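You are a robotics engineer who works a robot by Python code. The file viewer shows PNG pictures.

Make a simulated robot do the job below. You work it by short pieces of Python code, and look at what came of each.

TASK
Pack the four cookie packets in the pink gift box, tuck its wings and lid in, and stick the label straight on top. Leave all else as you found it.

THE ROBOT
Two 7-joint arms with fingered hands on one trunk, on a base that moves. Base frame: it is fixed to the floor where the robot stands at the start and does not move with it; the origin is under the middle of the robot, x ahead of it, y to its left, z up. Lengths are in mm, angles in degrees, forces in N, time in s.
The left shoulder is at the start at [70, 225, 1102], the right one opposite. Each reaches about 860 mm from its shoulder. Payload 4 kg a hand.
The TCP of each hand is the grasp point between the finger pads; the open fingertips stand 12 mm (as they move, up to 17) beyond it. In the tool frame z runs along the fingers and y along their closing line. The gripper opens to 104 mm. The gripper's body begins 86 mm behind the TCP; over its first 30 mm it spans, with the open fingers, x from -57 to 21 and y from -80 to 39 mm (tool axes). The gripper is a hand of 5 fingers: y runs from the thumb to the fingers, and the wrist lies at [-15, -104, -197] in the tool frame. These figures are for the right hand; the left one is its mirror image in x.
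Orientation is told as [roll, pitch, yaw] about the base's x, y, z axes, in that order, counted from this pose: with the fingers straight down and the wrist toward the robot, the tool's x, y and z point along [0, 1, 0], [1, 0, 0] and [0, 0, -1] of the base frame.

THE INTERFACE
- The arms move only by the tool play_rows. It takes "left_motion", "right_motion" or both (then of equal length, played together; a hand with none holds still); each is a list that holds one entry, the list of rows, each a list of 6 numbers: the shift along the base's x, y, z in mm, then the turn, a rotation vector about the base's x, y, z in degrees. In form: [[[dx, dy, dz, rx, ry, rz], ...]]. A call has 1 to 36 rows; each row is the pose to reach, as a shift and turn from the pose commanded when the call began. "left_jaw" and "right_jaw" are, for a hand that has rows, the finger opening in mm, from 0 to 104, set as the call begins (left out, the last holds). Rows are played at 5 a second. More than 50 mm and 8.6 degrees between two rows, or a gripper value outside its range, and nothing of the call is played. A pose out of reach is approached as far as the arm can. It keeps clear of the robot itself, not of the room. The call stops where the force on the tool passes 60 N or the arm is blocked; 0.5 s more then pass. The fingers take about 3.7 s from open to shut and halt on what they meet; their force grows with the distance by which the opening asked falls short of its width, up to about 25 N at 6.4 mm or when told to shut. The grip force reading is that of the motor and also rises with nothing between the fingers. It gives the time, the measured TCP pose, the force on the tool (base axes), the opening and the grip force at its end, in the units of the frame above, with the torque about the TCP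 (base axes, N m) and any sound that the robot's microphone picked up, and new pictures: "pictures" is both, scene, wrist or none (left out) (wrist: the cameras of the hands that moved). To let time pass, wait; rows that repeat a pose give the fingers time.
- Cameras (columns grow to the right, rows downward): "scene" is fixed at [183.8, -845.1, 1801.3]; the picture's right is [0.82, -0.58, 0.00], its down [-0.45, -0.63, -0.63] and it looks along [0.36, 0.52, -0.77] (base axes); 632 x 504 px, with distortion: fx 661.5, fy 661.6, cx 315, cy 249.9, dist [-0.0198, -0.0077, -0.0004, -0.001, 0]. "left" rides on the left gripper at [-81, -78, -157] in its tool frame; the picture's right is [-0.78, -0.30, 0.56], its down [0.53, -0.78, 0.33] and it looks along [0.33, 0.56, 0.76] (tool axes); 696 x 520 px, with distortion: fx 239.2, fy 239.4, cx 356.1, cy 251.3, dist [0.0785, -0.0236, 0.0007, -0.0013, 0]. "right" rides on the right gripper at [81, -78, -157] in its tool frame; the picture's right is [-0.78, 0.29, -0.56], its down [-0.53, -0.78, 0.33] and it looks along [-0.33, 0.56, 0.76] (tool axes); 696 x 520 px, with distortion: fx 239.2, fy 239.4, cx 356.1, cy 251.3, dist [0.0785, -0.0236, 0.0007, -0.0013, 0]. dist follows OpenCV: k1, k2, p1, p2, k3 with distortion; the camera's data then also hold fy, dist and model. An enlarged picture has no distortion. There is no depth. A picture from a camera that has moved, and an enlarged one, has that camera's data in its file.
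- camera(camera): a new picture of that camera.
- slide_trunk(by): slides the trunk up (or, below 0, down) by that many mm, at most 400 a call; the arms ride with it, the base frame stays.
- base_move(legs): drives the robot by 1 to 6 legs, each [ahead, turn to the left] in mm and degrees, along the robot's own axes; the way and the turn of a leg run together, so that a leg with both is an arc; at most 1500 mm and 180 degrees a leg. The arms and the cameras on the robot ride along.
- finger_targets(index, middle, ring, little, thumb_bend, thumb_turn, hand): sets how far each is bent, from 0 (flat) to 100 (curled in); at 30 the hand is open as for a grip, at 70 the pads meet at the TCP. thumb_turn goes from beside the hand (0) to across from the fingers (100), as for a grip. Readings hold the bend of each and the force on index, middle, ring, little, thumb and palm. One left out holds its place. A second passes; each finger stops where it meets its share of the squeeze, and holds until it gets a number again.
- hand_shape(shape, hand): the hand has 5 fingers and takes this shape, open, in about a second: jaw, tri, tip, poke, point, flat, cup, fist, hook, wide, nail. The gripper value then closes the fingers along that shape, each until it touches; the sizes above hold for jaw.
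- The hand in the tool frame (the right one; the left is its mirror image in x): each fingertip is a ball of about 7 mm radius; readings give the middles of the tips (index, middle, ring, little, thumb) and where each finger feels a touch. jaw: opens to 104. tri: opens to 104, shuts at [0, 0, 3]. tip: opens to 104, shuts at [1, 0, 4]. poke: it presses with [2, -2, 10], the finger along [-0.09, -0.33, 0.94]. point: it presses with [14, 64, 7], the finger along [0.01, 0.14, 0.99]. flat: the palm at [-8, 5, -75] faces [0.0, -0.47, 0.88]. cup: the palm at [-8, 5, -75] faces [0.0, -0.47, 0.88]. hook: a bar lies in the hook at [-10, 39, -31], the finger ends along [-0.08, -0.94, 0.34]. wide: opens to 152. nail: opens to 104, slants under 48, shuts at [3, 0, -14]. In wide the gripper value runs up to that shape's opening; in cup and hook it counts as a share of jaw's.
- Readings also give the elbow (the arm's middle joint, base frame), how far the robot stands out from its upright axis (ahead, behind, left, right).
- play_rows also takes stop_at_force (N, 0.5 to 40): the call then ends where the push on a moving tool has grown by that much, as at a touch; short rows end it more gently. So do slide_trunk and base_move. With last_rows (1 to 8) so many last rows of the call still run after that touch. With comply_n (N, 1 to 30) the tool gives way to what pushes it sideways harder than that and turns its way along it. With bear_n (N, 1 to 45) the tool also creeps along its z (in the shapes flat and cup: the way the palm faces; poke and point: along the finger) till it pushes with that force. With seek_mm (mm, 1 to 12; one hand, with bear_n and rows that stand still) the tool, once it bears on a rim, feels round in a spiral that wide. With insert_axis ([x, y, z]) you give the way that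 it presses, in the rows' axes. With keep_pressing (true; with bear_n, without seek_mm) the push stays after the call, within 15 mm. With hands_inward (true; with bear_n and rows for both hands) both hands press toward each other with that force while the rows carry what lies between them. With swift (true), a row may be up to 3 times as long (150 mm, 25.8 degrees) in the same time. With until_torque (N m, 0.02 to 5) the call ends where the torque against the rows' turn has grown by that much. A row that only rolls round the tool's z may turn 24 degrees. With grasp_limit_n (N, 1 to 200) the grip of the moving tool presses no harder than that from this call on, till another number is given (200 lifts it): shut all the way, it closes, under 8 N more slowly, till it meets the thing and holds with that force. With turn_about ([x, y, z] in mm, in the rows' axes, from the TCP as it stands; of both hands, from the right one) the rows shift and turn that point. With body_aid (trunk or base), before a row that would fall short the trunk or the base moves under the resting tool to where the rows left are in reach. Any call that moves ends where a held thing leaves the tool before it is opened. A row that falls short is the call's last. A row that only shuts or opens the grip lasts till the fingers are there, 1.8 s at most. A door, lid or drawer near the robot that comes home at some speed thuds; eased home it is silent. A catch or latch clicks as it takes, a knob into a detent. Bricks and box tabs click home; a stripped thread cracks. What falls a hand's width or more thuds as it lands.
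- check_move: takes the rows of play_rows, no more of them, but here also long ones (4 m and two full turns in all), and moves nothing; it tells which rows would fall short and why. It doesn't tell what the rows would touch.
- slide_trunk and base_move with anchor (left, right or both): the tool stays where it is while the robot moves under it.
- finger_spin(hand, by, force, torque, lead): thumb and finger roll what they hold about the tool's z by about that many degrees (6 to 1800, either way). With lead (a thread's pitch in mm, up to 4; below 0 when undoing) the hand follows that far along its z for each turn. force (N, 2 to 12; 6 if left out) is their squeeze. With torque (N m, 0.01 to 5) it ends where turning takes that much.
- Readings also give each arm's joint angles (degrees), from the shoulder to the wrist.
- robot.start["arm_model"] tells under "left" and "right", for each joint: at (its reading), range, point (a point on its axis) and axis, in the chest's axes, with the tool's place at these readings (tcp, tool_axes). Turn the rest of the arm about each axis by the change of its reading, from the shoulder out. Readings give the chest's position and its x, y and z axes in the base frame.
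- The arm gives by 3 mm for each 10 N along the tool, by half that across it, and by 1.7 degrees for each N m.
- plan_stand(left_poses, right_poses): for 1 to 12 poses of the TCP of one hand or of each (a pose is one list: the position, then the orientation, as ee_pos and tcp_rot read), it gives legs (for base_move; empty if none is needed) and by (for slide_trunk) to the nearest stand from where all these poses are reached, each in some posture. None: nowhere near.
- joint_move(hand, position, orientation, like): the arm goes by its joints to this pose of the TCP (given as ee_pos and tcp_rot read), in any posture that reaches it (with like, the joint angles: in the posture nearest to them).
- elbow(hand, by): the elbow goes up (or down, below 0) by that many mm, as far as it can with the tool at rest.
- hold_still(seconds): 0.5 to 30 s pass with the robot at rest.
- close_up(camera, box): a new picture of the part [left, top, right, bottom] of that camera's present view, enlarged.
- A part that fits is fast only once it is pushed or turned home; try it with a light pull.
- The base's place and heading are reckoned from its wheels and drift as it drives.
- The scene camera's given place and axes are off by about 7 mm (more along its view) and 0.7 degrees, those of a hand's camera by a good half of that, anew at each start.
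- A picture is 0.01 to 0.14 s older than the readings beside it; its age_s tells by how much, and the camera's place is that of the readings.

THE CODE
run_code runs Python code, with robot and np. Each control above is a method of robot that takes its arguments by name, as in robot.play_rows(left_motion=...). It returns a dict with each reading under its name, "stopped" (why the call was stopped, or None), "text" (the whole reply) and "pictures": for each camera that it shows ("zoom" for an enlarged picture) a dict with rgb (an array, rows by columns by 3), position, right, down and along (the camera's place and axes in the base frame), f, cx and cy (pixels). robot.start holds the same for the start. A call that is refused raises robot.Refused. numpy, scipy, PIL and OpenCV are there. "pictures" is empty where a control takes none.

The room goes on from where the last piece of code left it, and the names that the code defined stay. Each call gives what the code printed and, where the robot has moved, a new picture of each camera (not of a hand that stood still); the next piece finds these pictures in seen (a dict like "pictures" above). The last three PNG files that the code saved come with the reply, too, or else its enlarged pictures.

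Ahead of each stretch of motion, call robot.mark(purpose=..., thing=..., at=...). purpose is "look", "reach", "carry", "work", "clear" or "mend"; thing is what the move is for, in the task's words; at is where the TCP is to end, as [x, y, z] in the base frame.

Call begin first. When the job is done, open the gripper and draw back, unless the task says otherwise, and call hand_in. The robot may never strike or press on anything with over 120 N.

Request:
begin()

```text
The code runs in /workdir/runs/start0.
t: 0.0
left_ee_pos: [602.0, -41.7, 1102.5]
left_tcp_rot: [0.0, 0.0, 0.0]
left_wrist_force: [0.2, -0.1, 0.2]
left_moment: [0.04, -0.02, 0.02]
left_gripper_width: 103.3
left_grip_force: 0.0
left_shape: jaw
left_bend: [30.0, 30.0, 30.0, 30.0, 30.0, 97.0]
left_finger forces: [0.0, 0.1, 0.0, 0.0, 0.0, 0.0]
left_fingertips: [[-5.6, 58.0, 2.9], [11.0, 59.3, 3.4], [28.2, 60.1, -0.1], [42.3, 56.9, -18.7], [0.2, -59.0, 2.5]]
left_joint angles: [88.3, -3.0, -47.6, 74.0, 36.3, -111.0, 50.8]
left_elbow: [399.3, 194.9, 1105.9]
right_ee_pos: [385.0, -473.1, 936.6]
right_tcp_rot: [0.0, 0.1, 0.1]
right_wrist_force: [0.1, 0.5, -0.5]
right_moment: [-0.02, 0.04, -0.02]
right_gripper_width: 103.8
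right_grip_force: 0.0
right_shape: jaw
right_bend: [30.0, 30.0, 30.0, 30.0, 30.0, 97.0]
right_finger forces: [0.0, 0.0, 0.0, 0.0, 0.1, 0.1]
right_fingertips: [[5.8, 58.0, 3.4], [-11.6, 59.1, 4.6], [-28.6, 58.6, 0.0], [-42.9, 56.4, -18.0], [-0.5, -59.5, 2.0]]
right_joint angles: [-1.1, 146.5, -43.7, 123.4, 39.3, 10.2, 88.5]
right_elbow: [89.0, -419.1, 1369.7]
trunk travel left (down, up): [-597.0, 343.0]
robot x, y, heading: [-2.5, 0.6, 0.1]
stands out: [679.0, 270.0, 308.0, 536.0]
chest position: [-0.5, 0.2, 1101.2]
chest axes: [[1.0, 0.0, -0.0002], [0.0, 1.0, 0.0002], [0.0002, -0.0002, 1.0]]
at 0 s; pictures: scene, right, left
```

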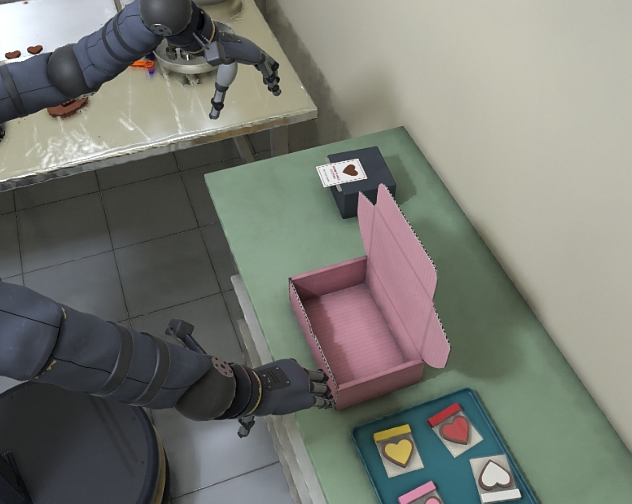

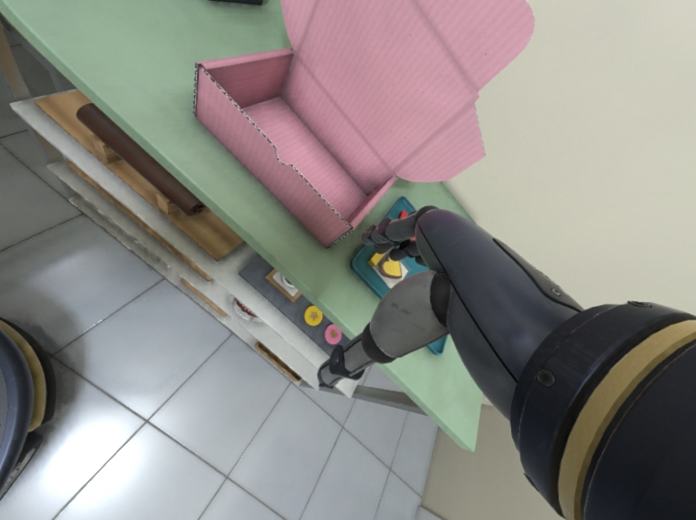

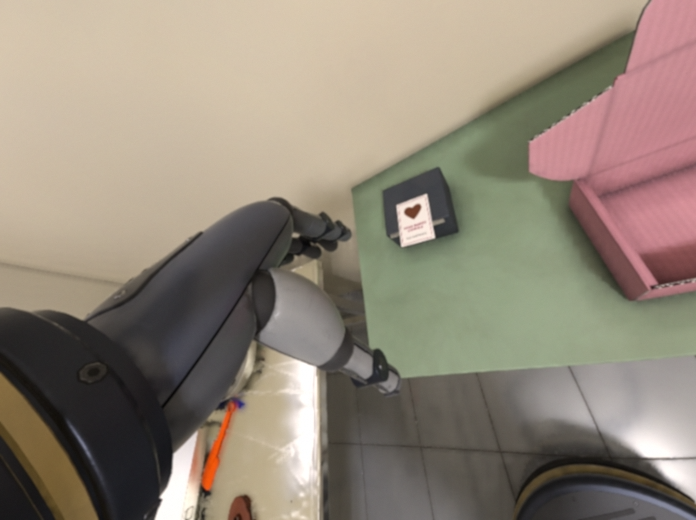

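```python
import os, json
from PIL import Image
print(robot.start.keys())
print(robot.start['arm_model'])
S=robot.start['pictures']
for k,v in S.items():
    print(k,{a:b for a,b in v.items() if a!='rgb'})
def zoom(cam,box,name):
    r=robot.close_up(camera=cam,box=box)
    p=r['pictures']['zoom']
    Image.fromarray(p['rgb']).save(name+'.png')
    return p
z1=zoom('scene',[270,170,470,420],'z1')
z2=zoom('scene',[340,370,540,504],'z2')
z3=zoom('scene',[300,135,410,225],'z3')
print({a:b for a,b in z1.items() if a!='rgb'}, z1['rgb'].shape)
```

```text
dict_keys(['stopped', 'text', 't', 'left_ee_pos', 'left_tcp_rot', 'left_wrist_force', 'left_moment', 'left_gripper_width', 'left_grip_force', 'left_shape', 'left_bend', 'left_finger forces', 'left_fingertips', 'left_joint angles', 'left_elbow', 'right_ee_pos', 'right_tcp_rot', 'right_wrist_force', 'right_moment', 'right_gripper_width', 'right_grip_force', 'right_shape', 'right_bend', 'right_finger forces', 'right_fingertips', 'right_joint angles', 'right_elbow', 'trunk travel left (down, up)', 'robot x, y, heading', 'stands out', 'chest position', 'chest axes', 'pictures', 'arm_model'])
{'left': {'at': [88.26, -3.04, -47.56, 74.04, 36.32, -110.99, 50.76], 'range': [[-66.0, 170.0], [-23.0, 147.0], [-147.0, 147.0], [2.0, 144.0], [-164.0, 164.0], [-115.0, 115.0], [-172.0, 172.0]], 'point': [[69.8, 155.2, 0.0], [69.8, 225.2, 0.0], [168.6, 220.0, -3.0], [398.8, 193.0, 3.6], [443.6, 124.3, 62.9], [497.7, -28.1, 198.2], [530.8, -28.1, 154.2]], 'axis': [[0.0, -1.0, 0.0002], [0.0303, 0.0002, 0.9995], [-0.9981, 0.053, 0.0302], [-0.0581, -0.6741, -0.7364], [-0.2566, 0.7229, -0.6415], [-0.6182, -0.6329, -0.466], [-0.6018, -0.0002, 0.7987]], 'slides': [False, False, False, False, False, False, False], 'tcp': [602.1, -43.1, 0.9], 'tool_axes':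 [[-0.0005, 1.0, -0.0001], [1.0, 0.0005, 0.0], [0.0, -0.0001, -1.0]]}, 'right': {'at': [-1.15, 146.51, -43.66, 123.43, 39.28, 10.22, 88.52], 'range': [[-66.0, 170.0], [-23.0, 147.0], [-147.0, 147.0], [2.0, 144.0], [-164.0, 164.0], [-115.0, 115.0], [-172.0, 172.0]], 'point': [[69.8, -154.8, 0.1], [69.8, -224.8, 0.1], [71.5, -279.4, 82.7], [89.6, -418.4, 267.4], [156.1, -451.4, 198.7], [280.1, -488.7, 32.3], [313.2, -488.6, -11.6]], 'axis': [[0.0, -1.0, 0.0002], [-0.9998, 0.0, 0.0199], [0.0166, -0.5517, 0.8339], [0.6981, 0.6034, 0.3854], [0.5882, -0.1766, -0.7892], [0.7988, -0.0253, 0.6011], [0.6013, 0.0008, -0.799]], 'slides': [False, False, False, False, False, False, False], 'tcp': [384.4, -473.5, -165.0], 'tool_axes': [[-0.0009, 1.0, 0.0003], [1.0, 0.0009, -0.0007], [-0.0007, 0.0003, -1.0]]}}
scene {'position': array([ 183.8, -845.1, 1801.3]), 'right': array([ 0.8172, -0.5764,  0.    ]), 'down': array([-0.4461, -0.6325, -0.6332]), 'along': array([ 0.365 ,  0.5175, -0.774 ]), 'f': 661.5, 'cx': 315.0, 'cy': 249.9, 'fy': 661.6, 'dist': array([-0.0198, -0.0077, -0.0004, -0.001 ,  0.    ]), 'model': 'radial', 'age_s': 0.104}
right {'position': array([ 307.4, -392.5, 1092.5]), 'right': array([ 0.2958, -0.776 ,  0.5571]), 'down': array([-0.7771, -0.5346, -0.332 ]), 'along': array([ 0.5555, -0.3347, -0.7612]), 'f': 239.2, 'cx': 356.1, 'cy': 251.3, 'fy': 239.4, 'dist': array([ 0.0785, -0.0236,  0.0007, -0.0013,  0.    ]), 'model': 'radial', 'age_s': 0.108}
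left {'position': array([ 523.5, -125.7, 1258.9]), 'right': array([-0.2957, -0.7761, -0.557 ]), 'down': array([-0.777 ,  0.5346, -0.3323]), 'along': array([ 0.5556,  0.3346, -0.7611]), 'f': 239.2, 'cx': 356.1, 'cy': 251.3, 'fy': 239.4, 'dist': array([ 0.0785, -0.0236,  0.0007, -0.0013,  0.    ]), 'model': 'radial', 'age_s': 0.123}
{'position': array([ 183.8, -845.1, 1801.3]), 'right': array([ 0.8172, -0.5764,  0.    ]), 'down': array([-0.4461, -0.6325, -0.6332]), 'along': array([ 0.365 ,  0.5175, -0.774 ]), 'f': 1331.2, 'cx': 204.7, 'cy': 160.9, 'age_s': 0.104} (504, 632, 3)
at 0 s; pictures: z1.png, z2.png, z3.png
```

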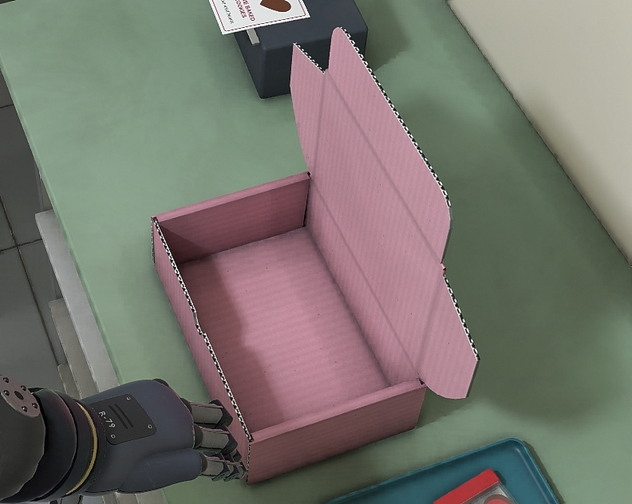

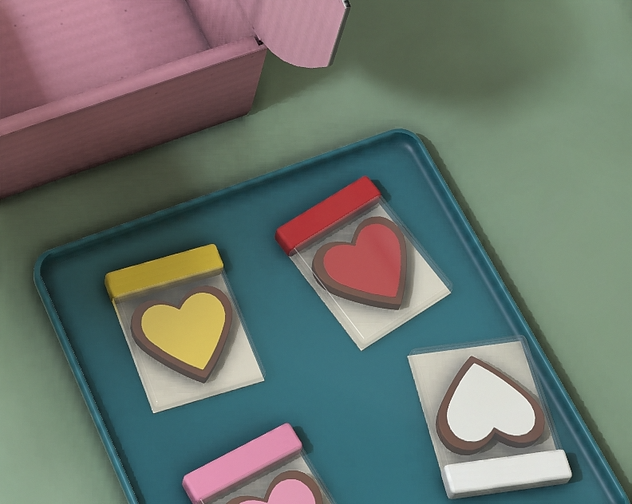

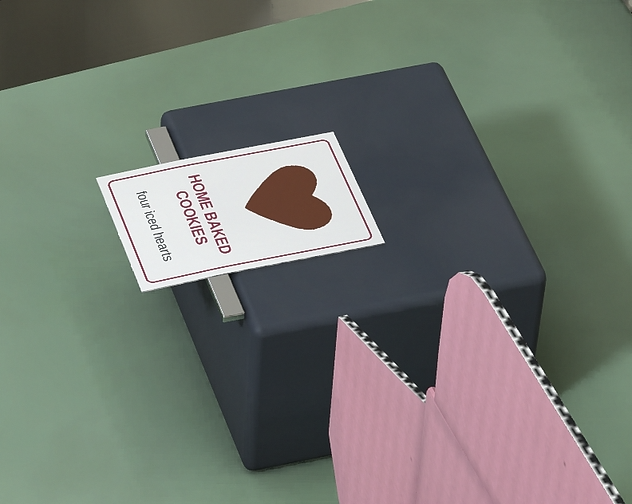

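```python
z4=zoom('right',[180,0,550,270],'z4')
z5=zoom('left',[500,0,696,320],'z5')
z6=zoom('left',[360,155,480,260],'z6')
```

```text
at 0 s; pictures: z4.png, z5.png, z6.png
```

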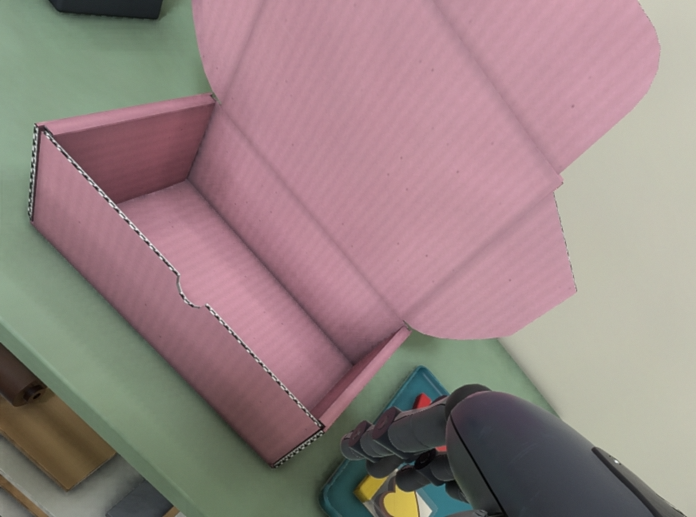

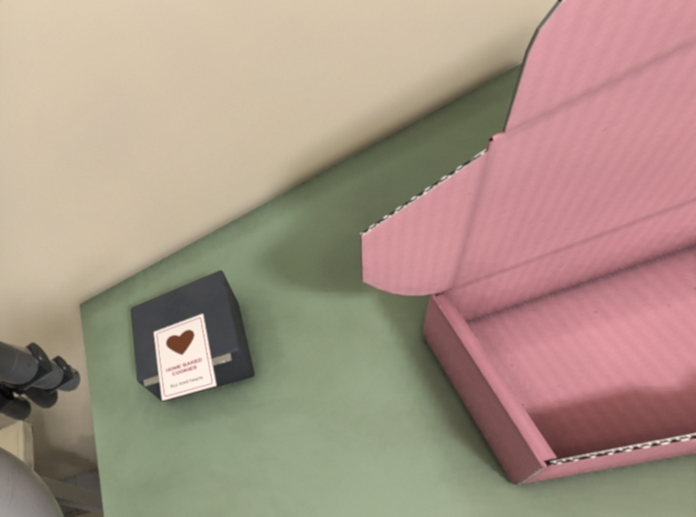

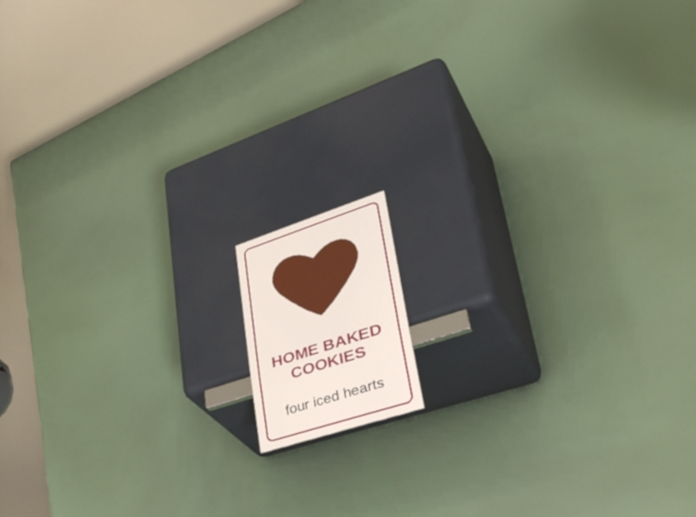

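```python
import cv2
np.set_printoptions(precision=1,suppress=True)
def ray(p,uv):
    u,v=uv
    if 'dist' in p and p.get('dist') is not None:
        K=np.array([[p['f'],0,p['cx']],[0,p.get('fy',p['f']),p['cy']],[0,0,1.]])
        xy=cv2.undistortPointsIter(np.array([[[u,v]]],float),K,np.array(p['dist'],float),None,None,(cv2.TERM_CRITERIA_COUNT|cv2.TERM_CRITERIA_EPS,100,1e-9))[0,0]
    else:
        xy=np.array([(u-p['cx'])/p['f'],(v-p['cy'])/p.get('fy',p['f'])])
    d=np.array(p['along'])+xy[0]*np.array(p['right'])+xy[1]*np.array(p['down'])
    return np.array(p['position'],float),d/np.linalg.norm(d)
def proj(p,P):
    P=np.atleast_2d(np.array(P,float))-np.array(p['position'])
    c=np.stack([P@np.array(p['right']),P@np.array(p['down']),P@np.array(p['along'])],1)
    K=np.array([[p['f'],0,p['cx']],[0,p.get('fy',p['f']),p['cy']],[0,0,1.]])
    d=np.array(p['dist'],float) if p.get('dist') is not None else np.zeros(5)
    return cv2.projectPoints(c,np.zeros(3),np.zeros(3),K,d)[0][:,0]
def tri(*obs):
    A=np.zeros((3,3));b=np.zeros(3);R=[]
    for p,uv in obs:
        o,d=ray(p,uv);M=np.eye(3)-np.outer(d,d);A+=M;b+=M@o;R.append((o,M))
    X=np.linalg.solve(A,b)
    return X,[round(float(np.linalg.norm(M@(X-o))),1) for o,M in R]
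def onz(p,uv,z):
    o,d=ray(p,uv);return o+d*(z-o[2])/d[2]
for z in (z4,z5,z6): print({a:b for a,b in z.items() if a!='rgb'})
print('FL top',tri((z1,(153,218)),(z4,(37,124)),(z5,(546,464))))
print('FR top',tri((z1,(248,437)),(z4,(325,428))))
print('BL top',tri((z1,(309,173)),(z4,(214,96)),(z5,(436,294))))
print('BR top',tri((z1,(423,381)),(z4,(408,327))))
print('FR bot',tri((z1,(248,485)),(z4,(275,467))))
print('FL bot',tri((z5,(517,484)),(z4,(31,220))))
print('BL in bot',tri((z1,(305,226)),(z4,(189,179))))
print('lid R top',tri((z1,(443,266)),(z4,(563,181))))
print('lid L top',tri((z1,(327,70)),(z5,(492,136))))
print('wing R top',tri((z1,(479,358)),(z4,(577,291))))
print('wing R low',tri((z1,(468,398)),(z4,(512,336))))
print('wing L top',tri((z1,(294,43)),(z5,(361,234))))
for a,b in [((96,178),(260,453)),((142,292),(425,408)),((385,242),(385,191)),((333,132),(235,246))]:
    print('label',tri((z3,a),(z6,b)))
for a,b in [((438,63),(166,173)),((546,275),(442,59)),((256,333),(493,303)),((163,113),(184,391)),((249,470),(541,378)),((224,318),(471,330)),((146,129),(206,407))]:
    print('disp',tri((z3,a),(z6,b)))
print('table corner',tri((S['scene'],(404,126)),(S['left'],(352,188))))
```

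```text
{'position': array([ 307.4, -392.5, 1092.5]), 'right': array([ 0.3, -0.8,  0.6]), 'down': array([-0.8, -0.5, -0.3]), 'along': array([ 0.6, -0.3, -0.8]), 'f': 466.4, 'cx': 331.1, 'cy': 472.8, 'age_s': 0.108}
{'position': array([ 523.5, -125.7, 1258.9]), 'right': array([-0.3, -0.8, -0.6]), 'down': array([-0.8,  0.5, -0.3]), 'along': array([ 0.6,  0.3, -0.8]), 'f': 393.3, 'cx': 87.6, 'cy': 407.4, 'age_s': 0.123}
{'position': array([ 523.5, -125.7, 1258.9]), 'right': array([-0.3, -0.8, -0.6]), 'down': array([-0.8,  0.5, -0.3]), 'along': array([ 0.6,  0.3, -0.8]), 'f': 1191.2, 'cx': 34.8, 'cy': 474.0, 'age_s': 0.123}
FL top (array([ 547.5, -253.6,  875.8]), [1.2, 1.4, 2.5])
FR top (array([ 488. , -471.2,  880.2]), [0.1, 0.1])
BL top (array([ 691.1, -291.7,  875.2]), [2.6, 1.4, 3.7])
BR top (array([ 634.1, -507.6,  873.2]), [1.4, 1.4])
FR bot (array([ 488.9, -474.5,  806.7]), [2.0, 2.0])
FL bot (array([ 548.6, -254.2,  805.3]), [1.0, 1.0])
BL in bot (array([ 682.9, -298.7,  808.7]), [0.0, 0.0])
lid R top (array([ 636.7, -498.8, 1016.4]), [0.8, 0.8])
lid L top (array([ 688.6, -302.8, 1022.5]), [2.8, 2.8])
wing R top (array([ 622.2, -558.8,  987.5]), [0.2, 0.2])
wing R low (array([ 621.1, -560.5,  935.5]), [0.8, 0.8])
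wing L top (array([ 703.9, -242. ,  993.3]), [2.7, 2.7])
label (array([751.7, -45.6, 871.6]), [2.4, 2.4])
label (array([ 729.7, -104.5,  874.2]), [2.1, 2.1])
label (array([ 814.2, -135.2,  877.2]), [3.2, 3.2])
label (array([836. , -77.2, 875.2]), [3.9, 3.9])
disp (array([892.6, -67.7, 873.6]), [4.6, 4.6])
disp (array([ 851.6, -179.5,  875.6]), [3.4, 3.4])
disp (array([ 751.2, -142.5,  873. ]), [2.1, 2.1])
disp (array([793.3, -30.6, 871.8]), [3.8, 3.8])
disp (array([ 751.4, -143.4,  803. ]), [3.0, 3.0])
disp (array([ 745.6, -131.5,  874.7]), [2.3, 2.3])
disp (array([781.3, -35.7, 872.9]), [2.9, 2.9])
table corner (array([1045.6,   14.7,  798.6]), [5.6, 5.6])
at 0 s; pictures: none, as the robot has not moved
```

```python
z7=zoom('scene',[360,410,465,504],'z7')
z8=zoom('scene',[420,395,535,504],'z8')
z9=zoom('right',[340,185,460,305],'z9')
```

```text
at 0 s; pictures: z7.png, z8.png, z9.png
```

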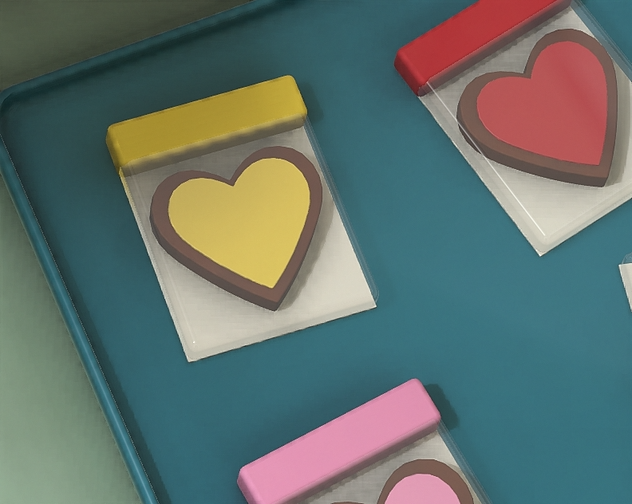

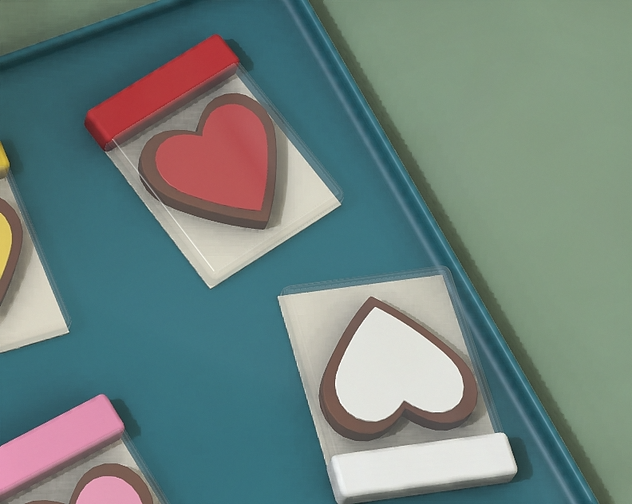

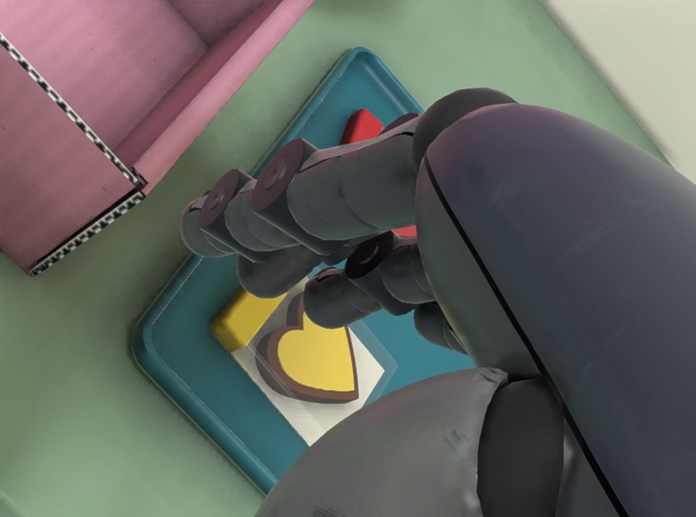

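```python
print('yel card corner',tri((z7,(376,306)),(z9,(384,371))))
print('yel heart tip',tri((z7,(274,288)),(z9,(355,391))))
print('yel heart notch',tri((z7,(233,186)),(z9,(304,331))))
print('yel hdr',tri((z7,(107,127)),(z9,(219,322))))
print('red hdr',tri((z8,(220,34)),(z9,(366,108))))
print('tray corner',tri((z2,(37,256)),(z9,(132,345))), tri((z2,(412,130)),(z9,(358,47))))
zb=808; zt=823
def show(n,p,pts,z):
    P=np.array([onz(p,q,z) for q in pts]);print(n,P.tolist() and P.round(1).tolist(), [round(np.linalg.norm(P[i+1]-P[i]),1) for i in range(len(P)-1)],[round(np.degrees(np.arctan2(*(P[i+1]-P[i])[1::-1])),1) for i in range(len(P)-1)]);return P
show('yel bottom',z7,[(118,174),(188,361),(376,306)],zb)
show('yel top',z7,[(117,151),(107,126),(292,74),(303,97)],zt)
show('red bottom',z8,[(104,150),(211,288),(341,204)],zb)
show('red top',z8,[(102,132),(87,111),(220,33),(236,52)],zt)
show('wh bottom',z8,[(336,500),(278,296),(441,276)],zb)
show('wh top',z8,[(331,456),(338,481),(516,458),(507,433)],zt)
show('pink top',z7,[(253,496),(238,469),(419,377),(435,401)],zt)
show('table edge',S['scene'],[(205,175),(404,126),(631,464)],804)
show('table front',S['scene'],[(205,175),(331,503)],804)
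show('table front R',S['right'],[(0,0),(474,447),(481,405)],804)
show('shelf',S['right'],[(11,103),(346,397)],500)
show('other table',S['scene'],[(0,183),(316,108)],804)
```

```text
yel card corner (array([ 543.7, -627.4,  805.1]), [2.1, 2.1])
yel heart tip (array([ 520. , -608.5,  813.7]), [2.0, 2.0])
yel heart notch (array([ 529.6, -578.3,  814.1]), [1.8, 1.8])
yel hdr (array([ 510.9, -542.6,  813.2]), [1.7, 1.7])
red hdr (array([ 654.9, -578.8,  814.5]), [1.7, 1.7])
tray corner (array([ 487.7, -515. ,  809.1]), [1.0, 1.0]) (array([ 695.8, -570.7,  806.7]), [1.6, 1.6])
yel bottom [[504.6, -555.2, 808.0], [486.2, -610.2, 808.0], [540.6, -629.1, 808.0]] [np.float64(58.1), np.float64(57.5)] [np.float64(-108.5), np.float64(-19.1)]
yel top [[503.9, -553.9, 823.0], [506.3, -546.2, 823.0], [561.2, -565.0, 823.0], [559.1, -572.4, 823.0]] [np.float64(8.1), np.float64(58.0), np.float64(7.7)] [np.float64(72.8), np.float64(-19.0), np.float64(-105.4)]
red bottom [[593.3, -587.4, 808.0], [589.9, -645.4, 808.0], [646.8, -649.2, 808.0]] [np.float64(58.1), np.float64(57.1)] [np.float64(-93.4), np.float64(-3.8)]
red top [[590.9, -585.9, 823.0], [591.8, -577.1, 823.0], [649.6, -582.0, 823.0], [649.2, -590.6, 823.0]] [np.float64(8.9), np.float64(58.0), np.float64(8.6)] [np.float64(84.1), np.float64(-4.8), np.float64(-92.6)]
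wh bottom [[574.6, -720.7, 808.0], [606.4, -660.4, 808.0], [656.4, -687.2, 808.0]] [np.float64(68.1), np.float64(56.7)] [np.float64(62.1), np.float64(-28.2)]
wh top [[577.2, -711.6, 823.0], [573.4, -718.6, 823.0], [625.3, -746.3, 823.0], [628.8, -739.0, 823.0]] [np.float64(8.0), np.float64(58.8), np.float64(8.1)] [np.float64(-118.2), np.float64(-28.1), np.float64(64.2)]
pink top [[472.6, -653.0, 823.0], [473.9, -645.0, 823.0], [531.7, -654.6, 823.0], [530.8, -662.2, 823.0]] [np.float64(8.1), np.float64(58.5), np.float64(7.7)] [np.float64(80.6), np.float64(-9.4), np.float64(-96.3)]
table edge [[580.9, 127.6, 804.0], [1034.2, 4.7, 804.0], [807.5, -811.6, 804.0]] [np.float64(469.7), np.float64(847.3)] [np.float64(-15.2), np.float64(-105.5)]
table front [[580.9, 127.6, 804.0], [393.3, -589.6, 804.0]] [np.float64(741.3)] [np.float64(-104.7)]
table front R [[524.8, -73.2, 804.0], [341.5, -817.8, 804.0], [402.0, -836.2, 804.0]] [np.float64(766.9), np.float64(63.2)] [np.float64(-103.8), np.float64(-16.9)]
shelf [[580.2, 69.1, 500.0], [357.3, -767.1, 500.0]] [np.float64(865.5)] [np.float64(-104.9)]
other table [[211.5, 359.3, 804.0], [905.9, 174.5, 804.0]] [np.float64(718.6)] [np.float64(-14.9)]
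at 0 s; pictures: none, as the robot has not moved
```

```python
from scipy.spatial.transform import Rotation as Rot, Slerp
from scipy.optimize import least_squares
AM=robot.start['arm_model']
R0=np.array([[0,1,0],[1,0,0],[0,0,-1.]]).T
def rpy2R(rpy): return Rot.from_euler('xyz',rpy,degrees=True).as_matrix()@R0
def R2rpy(R): return Rot.from_matrix(R@R0.T).as_euler('xyz',degrees=True)
def rv(v): return Rot.from_rotvec(np.radians(np.array(v,float))).as_matrix()
def fk(h,q):
    m=AM[h];R=np.eye(3);t=np.zeros(3);pts=[]
    for i in range(7):
        p=np.array(m['point'][i]);a=np.array(m['axis'][i]);a=a/np.linalg.norm(a)
        pts.append(R@p+t)
        Ri=cv2.Rodrigues(a*np.radians(q[i]-m['at'][i]))[0]
        t=t+R@(p-Ri@p);R=R@Ri
    return R@np.array(m['tcp'])+t, R@np.array(m['tool_axes']).T, np.array(pts)
for h in ('left','right'):
    print(fk(h,[0]*7))
    print(fk(h,[0,0,0,90,0,0,0]))
za=zoom('scene',[130,0,310,140],'za')
zb_=zoom('scene',[150,300,350,460],'zb')
zc=zoom('scene',[0,300,260,504],'zc')
```

```text
(array([  34.6,  210. , -860.5]), array([[-0. ,  0.8, -0.6],
       [ 1. , -0. , -0. ],
       [-0. , -0.6, -0.8]]), array([[  69.8,  155.2,    0. ],
       [  69.8,  225.2,   -0. ],
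       [  69.8,  225.2,  -99. ],
       [  89.9,  225.2, -330. ],
       [  69.8,  225.2, -429.2],
       [  69.9,  225.2, -640.1],
       [  69.9,  225.1, -695.1]]))
(array([ 620.4,  210.2, -385.3]), array([[-0. ,  0.6,  0.8],
       [ 1. ,  0. , -0. ],
       [-0. ,  0.8, -0.6]]), array([[  69.8,  155.2,    0. ],
       [  69.8,  225.2,   -0. ],
       [  69.8,  225.2,  -99. ],
       [  89.9,  225.2, -330. ],
       [ 189.1,  225.2, -350. ],
       [ 399.9,  225.2, -350. ],
       [ 455. ,  225.2, -350. ]]))
(array([  34.7, -209.9, -860.3]), array([[ 0. ,  0.8, -0.6],
       [ 1. , -0. ,  0. ],
       [-0. , -0.6, -0.8]]), array([[  69.8, -154.8,    0.1],
       [  69.8, -224.8,    0.1],
       [  69.9, -224.9,  -98.9],
       [  89.9, -224.8, -329.9],
       [  70. , -224.8, -429.1],
       [  69.9, -224.8, -639.9],
       [  70. , -224.9, -694.9]]))
(array([ 620.3, -209.9, -385.1]), array([[ 0. ,  0.6,  0.8],
       [ 1. , -0. , -0. ],
       [-0. ,  0.8, -0.6]]), array([[  69.8, -154.8,    0.1],
       [  69.8, -224.8,    0.1],
       [  69.9, -224.9,  -98.9],
       [  89.9, -224.8, -329.9],
       [ 189.1, -224.9, -349.9],
       [ 399.9, -224.8, -349.9],
       [ 454.9, -224.9, -349.8]]))
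at 0 s; pictures: za.png, zb.png, zc.png
```

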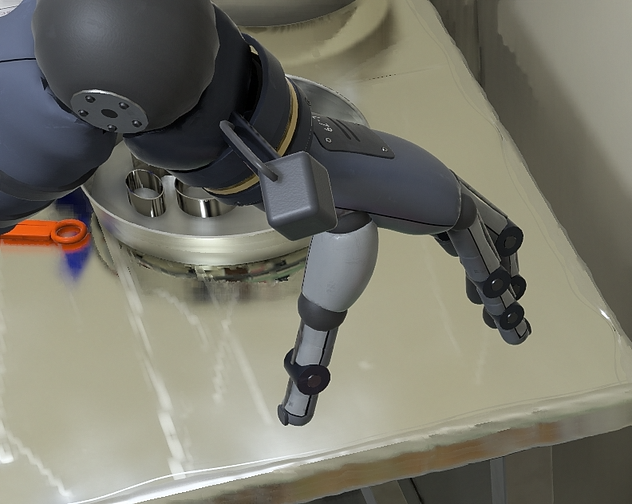

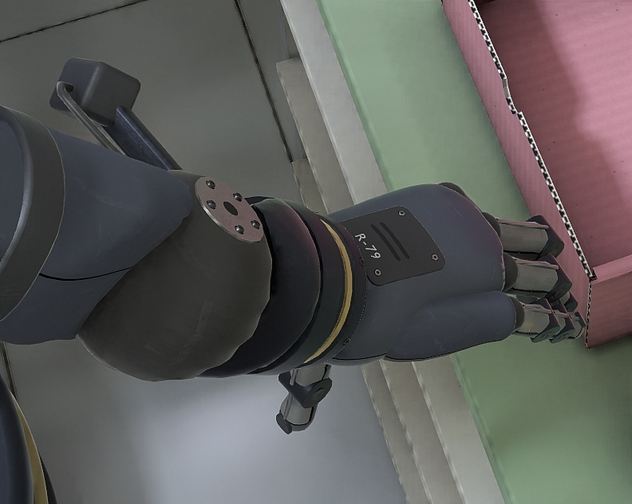

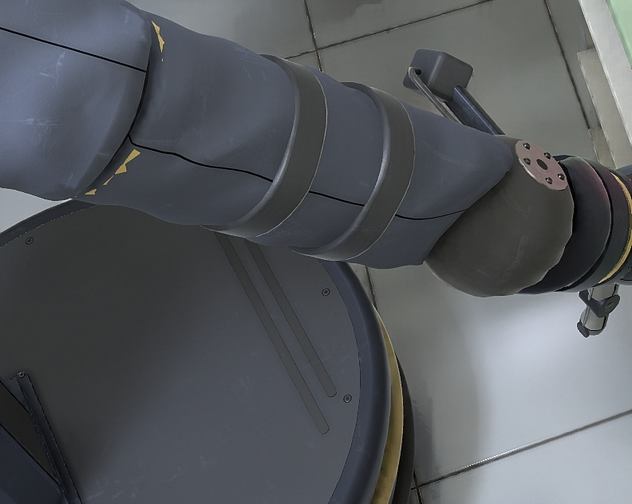

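```python
st=robot.start
def pose(r,h): return np.array(r[h+'_ee_pos'],float),rpy2R(r[h+'_tcp_rot'])
def tips(r,h):
    p,R=pose(r,h);return p+np.array(r[h+'_fingertips'])@R.T
def draw(p,pts=None,lines=None,name='d',rad=None,scale=1):
    im=np.ascontiguousarray(p['rgb'].copy())
    if scale!=1: im=cv2.resize(im,None,fx=scale,fy=scale,interpolation=cv2.INTER_CUBIC)
    cv=lambda uv:tuple(int(round(((c+0.5)*scale-0.5)*16)) for c in uv)
    if pts is not None:
        for P in np.atleast_2d(pts):
            uv=proj(p,P)[0]
            r=2 if rad is None else rad*p['f']/((P-p['position'])@p['along'])*scale
            cv2.circle(im,cv(uv),int(r*16),(255,255,0),1,cv2.LINE_AA,4)
    if lines is not None:
        for L in lines:
            L=np.array(L,float)
            for i in range(len(L)-1):
                uv=proj(p,np.linspace(L[i],L[i+1],8))
                if np.abs(uv).max()>20000: continue
                for j in range(7): cv2.line(im,cv(uv[j]),cv(uv[j+1]),(0,255,255),1,cv2.LINE_AA,4)
    Image.fromarray(im).save(name+'.png')
draw(za,tips(st,'left'),name='d1',rad=7);draw(zb_,tips(st,'right'),name='d2',rad=7)
zt=zoom('right',[290,190,450,410],'zt');draw(zt,tips(st,'right'),name='d3',rad=7)
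LIM=np.array(AM['left']['range'])
def ik(h,p,R,chest,head,q0,w=0.02):
    C=rv([0,0,head]);pl=C.T@(np.array(p)-chest);Rl=C.T@R
    q0=np.array(q0,float)
    def f(q):
        a,b,_=fk(h,q)
        return np.r_[a-pl,200*cv2.Rodrigues(b@Rl.T)[0][:,0],w*(q-q0)]
    s=least_squares(f,np.clip(q0,LIM[:,0]+2,LIM[:,1]-2),bounds=(LIM[:,0]+1,LIM[:,1]-1),max_nfev=60)
    return s.x,np.linalg.norm(s.fun[:6]),chest+C@fk(h,s.x)[2][3]
BO=np.array([590,-381,0.]);BY=-15.3
def B(p): return BO+np.array(p,float)@rv([0,0,BY]).T
def Bi(p): return (np.array(p,float)-BO)@rv([0,0,BY])
def BR(rpy): return rv([0,0,BY])@rpy2R(rpy)
keys=[('right','yel',[-8,-219,820],[0,0,-4]),('right','wh',[110,-306,820],[0,0,-13]),('right','pink',[-10,-312,820],[0,0,6]),('right','boxL',[-5,45,820],[0,0,0]),('right','boxLup',[-5,45,910],[0,0,0]),
('right','w0',[90,-150,960],[0,0,45]),('right','w1',[25,-85,960],[0,0,45]),('left','w0',[90,150,960],[0,0,-45]),('left','w1',[25,85,960],[0,0,-45]),
('left','lab',[76,335,875],[0,-60,-5]),('left','labput',[-35,0,890],[0,-60,0]),('right','tuck',[-70,0,930],[0,-20,10])]
for (x,y,hd,z) in [(-560,0,0,1102),(-531,212,-15,1102),(-560,100,0,1102),(-560,50,0,1220)]:
    print(x,y,hd,z)
    for h,n,p,r in keys:
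        q,e,el=ik(h,B(p),BR(r),B([x,y,z]),BY+hd,[30,35,0,80,0,0,0])
        print('  ',h,n,q.round(),round(e,1),Bi(el).round())
```

```text
-560 0 0 1102
   right yel [ 25.  17. -12. 113.  11. -98.  20.] 0.0 [-339. -315.  822.]
   right wh [ 40.  16.  -6.  83.   8. -86.  15.] 0.0 [-269. -311.  872.]
   right pink [ 24.  43. -13. 109.  40. -82.  17.] 0.0 [-372. -445.  885.]
   right boxL [ 29. -19. -28.  94. -21. -96.  25.] 0.1 [-325. -107.  841.]
   right boxLup [  46.  -12.  -36.   96.   -5. -110.   35.] 0.1 [-249. -144.  891.]
   right w0 [ 61.  17. -21.  79.  50. -96. -17.] 0.0 [-203. -315.  965.]
   right w1 [ 58.  18. -29.  96.  52. -98.  -1.] 0.0 [-213. -316.  947.]
   left w0 [ 61.  17. -21.  79.  50. -96. -17.] 0.0 [-203.  315.  965.]
   left w1 [ 58.  18. -29.  96.  52. -98.  -1.] 0.0 [-213.  316.  946.]
   left lab [  4.  31.  -1. 102.  17.  -8.  15.] 0.0 [-448.  396.  822.]
   left labput [-14. -22. -27. 116. -72. -19.  42.] 0.1 [-544.   93.  804.]
   right tuck [  25.   -9.  -35.  128.  -17. -100.   17.] 0.0 [-341. -161.  814.]
-531 212 -15 1102
   right yel [ 35.  31. -16.  94.  36. -82.   7.] 0.0 [-392. -231.  880.]
   right wh [ 58.  16.  -6.  49.  19. -70.  -9.] 0.0 [-275. -181.  949.]
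   right pink [ 40.  37. -11.  78.  51. -78. -18.] 0.0 [-393. -259.  909.]
   right boxL [ 31.  -1. -28. 104.   4. -96.  16.] 0.0 [-340.  -54.  827.]
   right boxLup [  42.   -4.  -26.  106.    7. -109.   16.] 0.0 [-290.  -52.  868.]
   right w0 [ 70.  12. -11.  53.  48. -99. -47.] 0.0 [-238. -166. 1010.]
   right w1 [ 60.  20. -23.  82.  62. -99. -26.] 0.0 [-279. -199.  963.]
   left w0 [  57.   13.  -25.   93.   38. -100.    6.] 0.0 [-117.  403.  940.]
   left w1 [  54.    4.  -29.  100.   30. -106.   13.] 0.0 [-134.  350.  923.]
   left lab [ -8.  -3.   7. 123.  -7. -18.   4.] 0.0 [-433.  403.  773.]
   left labput [   4.  -22.  -46.   93.   82.   58. -111.] 0.0 [-408.  270.  803.]
   right tuck [ 31.  23. -27. 133.  25. -89.  23.] 0.0 [-383. -186.  850.]
-560 100 0 1102
   right yel [ 23.  36.  -9. 110.  29. -89.  22.] 0.0 [-367. -315.  861.]
   right wh [ 42.  27.  -4.  75.  19. -80.   9.] 0.0 [-279. -271.  894.]
   right pink [ 20.  53.  -7. 100.  53. -73.   7.] 0.0 [-404. -389.  922.]
   right boxL [ 26. -10. -20. 105. -13. -98.  17.] 0.0 [-330.  -63.  819.]
   right boxLup [  39.   -9.  -22.  108.   -8. -112.   19.] 0.0 [-271.  -68.  861.]
   right w0 [ 60.  26. -16.  75.  56. -98. -27.] 0.0 [-220. -264.  971.]
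   right w1 [ 55.  30. -24.  96.  62. -97.  -8.] 0.0 [-242. -285.  953.]
   left w0 [ 62.   5. -24.  76.  41. -95. -11.] 0.0 [-190.  348.  966.]
   left w1 [ 59.   2. -31.  90.  40. -99.   2.] 0.0 [-200.  328.  945.]
   left lab [  6.  14.  -3. 107.   5. -15.   9.] 0.0 [-438.  403.  785.]
   left labput [  7. -12. -51. 101. -81. -52.  64.] 0.0 [-440.  241.  786.]
   right tuck [  24.    6.  -23.  137.    1. -101.   17.] 0.0 [-338. -154.  810.]
-560 50 0 1220
   right yel [ 13.  22. -10. 103.  13. -76.  18.] 0.0 [-402. -293.  924.]
   right wh [ 33.  18.  -4.  70.  11. -66.  11.] 0.0 [-301. -277.  969.]
   right pink [ 13.  42. -12.  96.  39. -62.   8.] 0.0 [-416. -394.  984.]
   right boxL [ 17. -15. -22.  91. -21. -77.  21.] 0.0 [-382.  -84.  921.]
   right boxLup [ 23. -16. -22.  99. -20. -92.  18.] 0.0 [-348.  -75.  939.]
   right w0 [ 48.  23. -21.  78.  52. -84. -26.] 0.0 [-249. -297. 1029.]
   right w1 [ 43.  26. -29.  97.  52. -84.  -9.] 0.0 [-273. -312. 1012.]
   left w0 [ 49.  13. -26.  78.  44. -84. -18.] 0.0 [-233.  341. 1024.]
   left w1 [ 45.  12. -33.  93.  40. -86.  -4.] 0.0 [-250.  335. 1001.]
   left lab [ 3. 19. -5. 87. 10.  8. 10.] 0.0 [-454.  382.  909.]
   left labput [  7.   2. -55.  92. -88. -55.  89.] 0.0 [-436.  270.  894.]
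   right tuck [  3.  -2. -26. 127. -15. -75.  13.] 0.0 [-453. -153.  892.]
at 0 s; pictures: d2.png, zt.png, d3.png
```

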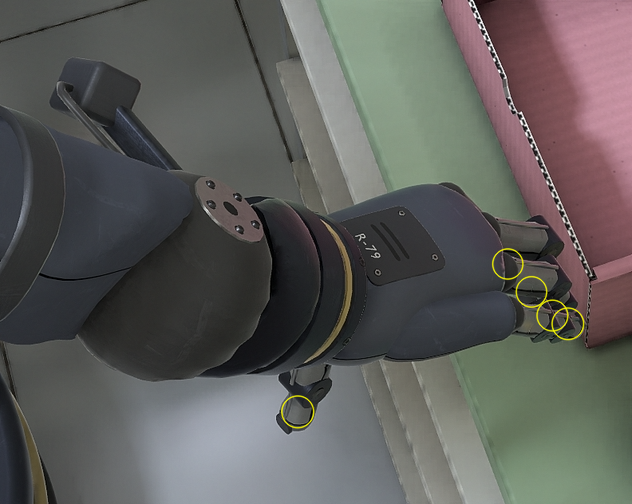

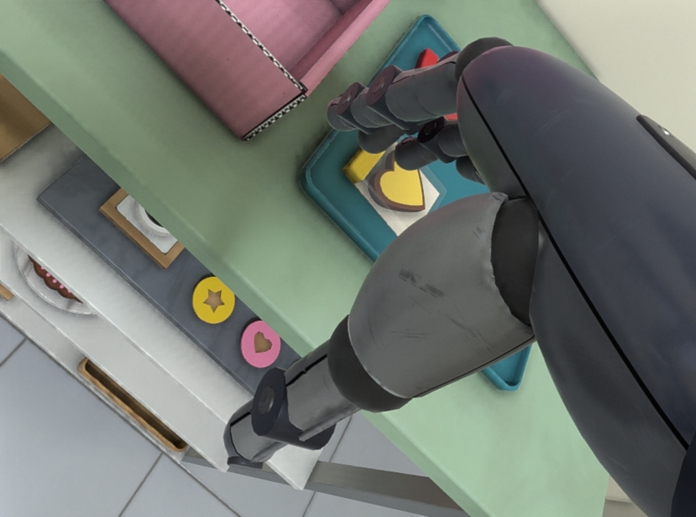

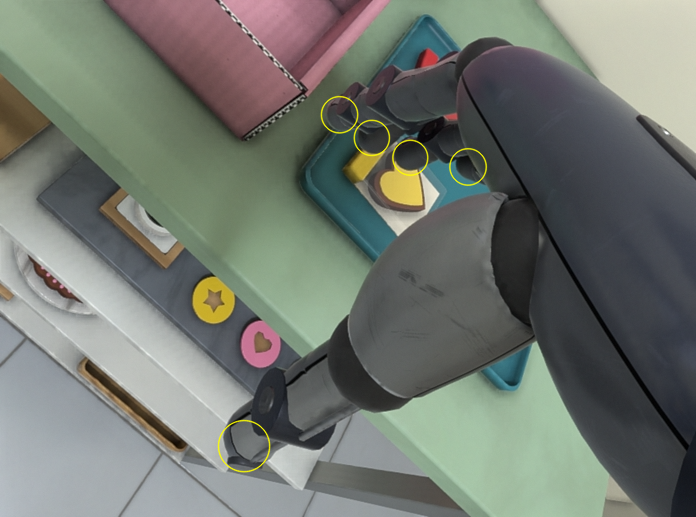

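```python
for uv in [(0,520),(200,520),(420,520),(0,300),(0,400)]:
    print(uv,onz(S['right'],uv,0),onz(S['right'],uv,800))
c=B([-575,70,0]);print(c)
circ=lambda c,r,z:[[c[0]+r*np.cos(a),c[1]+r*np.sin(a),z] for a in np.linspace(0,2*np.pi,40)]
draw(S['scene'],lines=[circ([0,0],270,250),circ(c,270,250),circ(c,270,0)],name='d1')
arc=lambda c,r,z:[[c[0]+r*np.cos(a),c[1]+r*np.sin(a),z] for a in np.linspace(-2.4,1,40)]
draw(S['right'],lines=[arc([0,0],270,250),arc(c,270,0)],name='d2')
_=zoom('right',[0,300,290,520],'d3')
def sim_legs(legs,x=-2.5,y=0.6,h=0.1):
    for a,t in legs:
        for i in range(50):
            h+=t/100;x+=a/50*np.cos(np.radians(h));y+=a/50*np.sin(np.radians(h));h+=t/100
    return Bi([x,y,0]),h-BY
for L in ([[20,-65],[130,0],[30,48]],[[0,-62],[150,0],[20,44]]): print(L,sim_legs(L))
```

```text
(0, 520) [-119.1 -267.7    0. ] [ 193.2 -359.1  800. ]
(200, 520) [ -25.1 -711.5    0. ] [ 218.4 -477.9  800. ]
(420, 520) [   92.2 -1626.1     0. ] [ 249.8 -722.8  800. ]
(0, 300) [304.9  47.9   0. ] [ 306.7 -274.6  800. ]
(0, 400) [ 110.2 -115.3    0. ] [ 254.6 -318.3  800. ]
[  53.9 -161.8    0. ]
[[20, -65], [130, 0], [30, 48]] (array([-543.6,   94.6,    0. ]), -1.6000000000000973)
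[[0, -62], [150, 0], [20, 44]] (array([-551.4,   94.6,    0. ]), -2.6000000000000014)
at 0 s; pictures: d1.png, d2.png, d3.png
```

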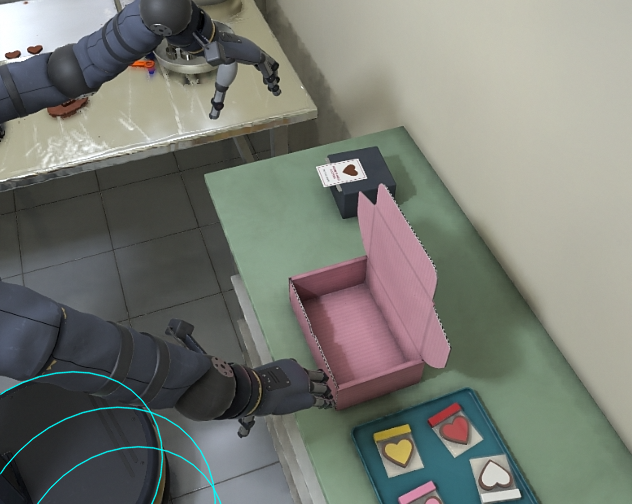

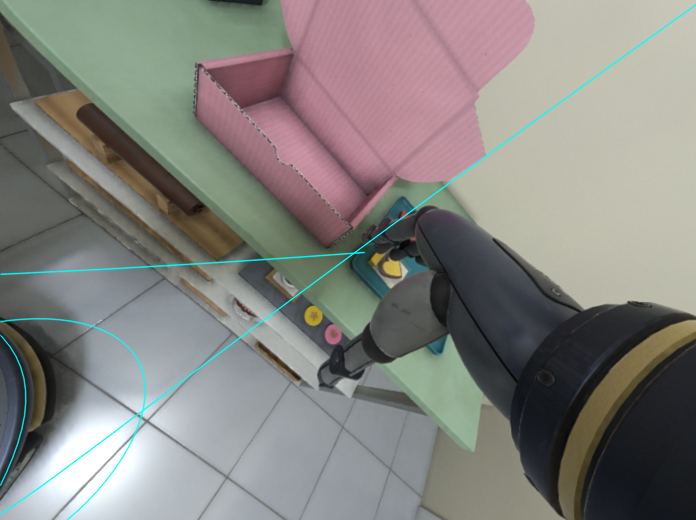

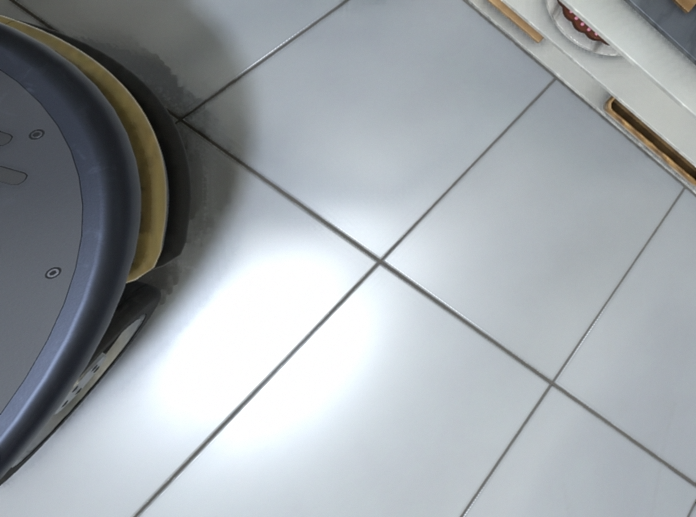

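```python
robot.mark(purpose='reach',thing='cookie packets and gift box',at=B([-193,-382,1066]).tolist())
r=robot.slide_trunk(by=130);print(r['stopped'])
r=robot.base_move(legs=[[0,-62],[150,0],[0,45]]);print(r['text'])
last=r
```

```text
None
t: 8.4
left_ee_pos: [645.9, -327.5, 1232.2]
left_tcp_rot: [0.0, 0.0, -15.0]
left_wrist_force: [-0.4, -0.8, -0.2]
left_moment: [0.01, -0.01, -0.03]
left_gripper_width: 103.8
left_grip_force: 0.0
left_shape: jaw
left_bend: [30.0, 30.0, 30.0, 30.0, 30.0, 97.0]
left_finger forces: [0.1, 0.0, 0.1, 0.0, 0.1, 0.0]
left_fingertips: [[-5.6, 58.0, 2.9], [11.0, 59.3, 3.4], [28.2, 60.1, -0.1], [42.3, 56.9, -18.7], [0.2, -59.0, 2.5]]
left_joint angles: [88.2, -3.1, -47.5, 74.1, 36.3, -111.0, 50.8]
left_elbow: [510.8, -42.4, 1236.5]
right_ee_pos: [324.8, -684.7, 1066.2]
right_tcp_rot: [0.1, 0.0, -15.0]
right_wrist_force: [-0.3, -0.1, 0.6]
right_moment: [-0.01, 0.03, 0.02]
right_gripper_width: 103.8
right_grip_force: 0.0
right_shape: jaw
right_bend: [30.0, 30.0, 30.0, 30.0, 30.0, 97.0]
right_finger forces: [0.1, 0.0, 0.0, 0.0, 0.0, 0.0]
right_fingertips: [[5.8, 58.0, 3.4], [-11.6, 59.1, 4.6], [-28.6, 58.6, 0.0], [-42.9, 56.4, -18.0], [-0.5, -59.5, 2.0]]
right_joint angles: [-1.3, 146.6, -43.6, 123.4, 39.7, 10.2, 88.2]
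right_elbow: [58.5, -555.4, 1497.9]
trunk travel left (down, up): [-727.0, 213.0]
robot x, y, heading: [74.4, -126.2, -15.1]
stands out: [678.0, 270.0, 308.0, 537.0]
chest position: [74.9, -128.2, 1230.4]
chest axes: [[0.9657, -0.2595, 0.0], [0.2595, 0.9657, 0.0007], [-0.0002, -0.0007, 1.0]]
at 8 s; pictures: scene, right, left
```

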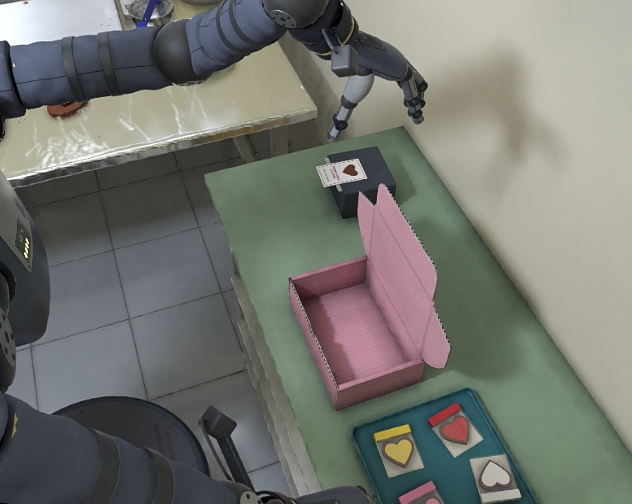

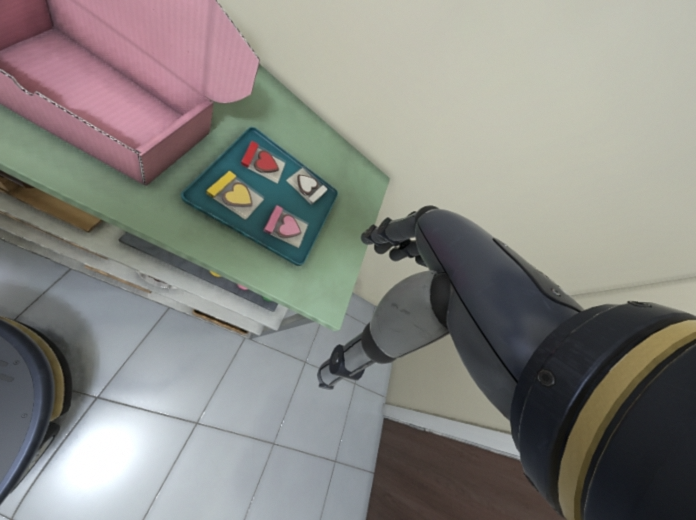

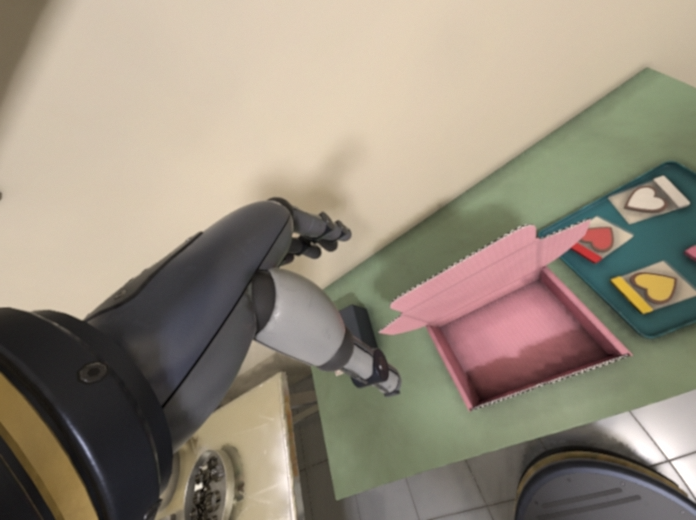

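```python
S1=dict(seen)
a1=zoom('right',[175,120,350,270],'a1')
a2=zoom('left',[550,150,696,345],'a2')
a3=zoom('left',[375,205,645,420],'a3')
```

```text
at 8 s; pictures: a1.png, a2.png, a3.png
```

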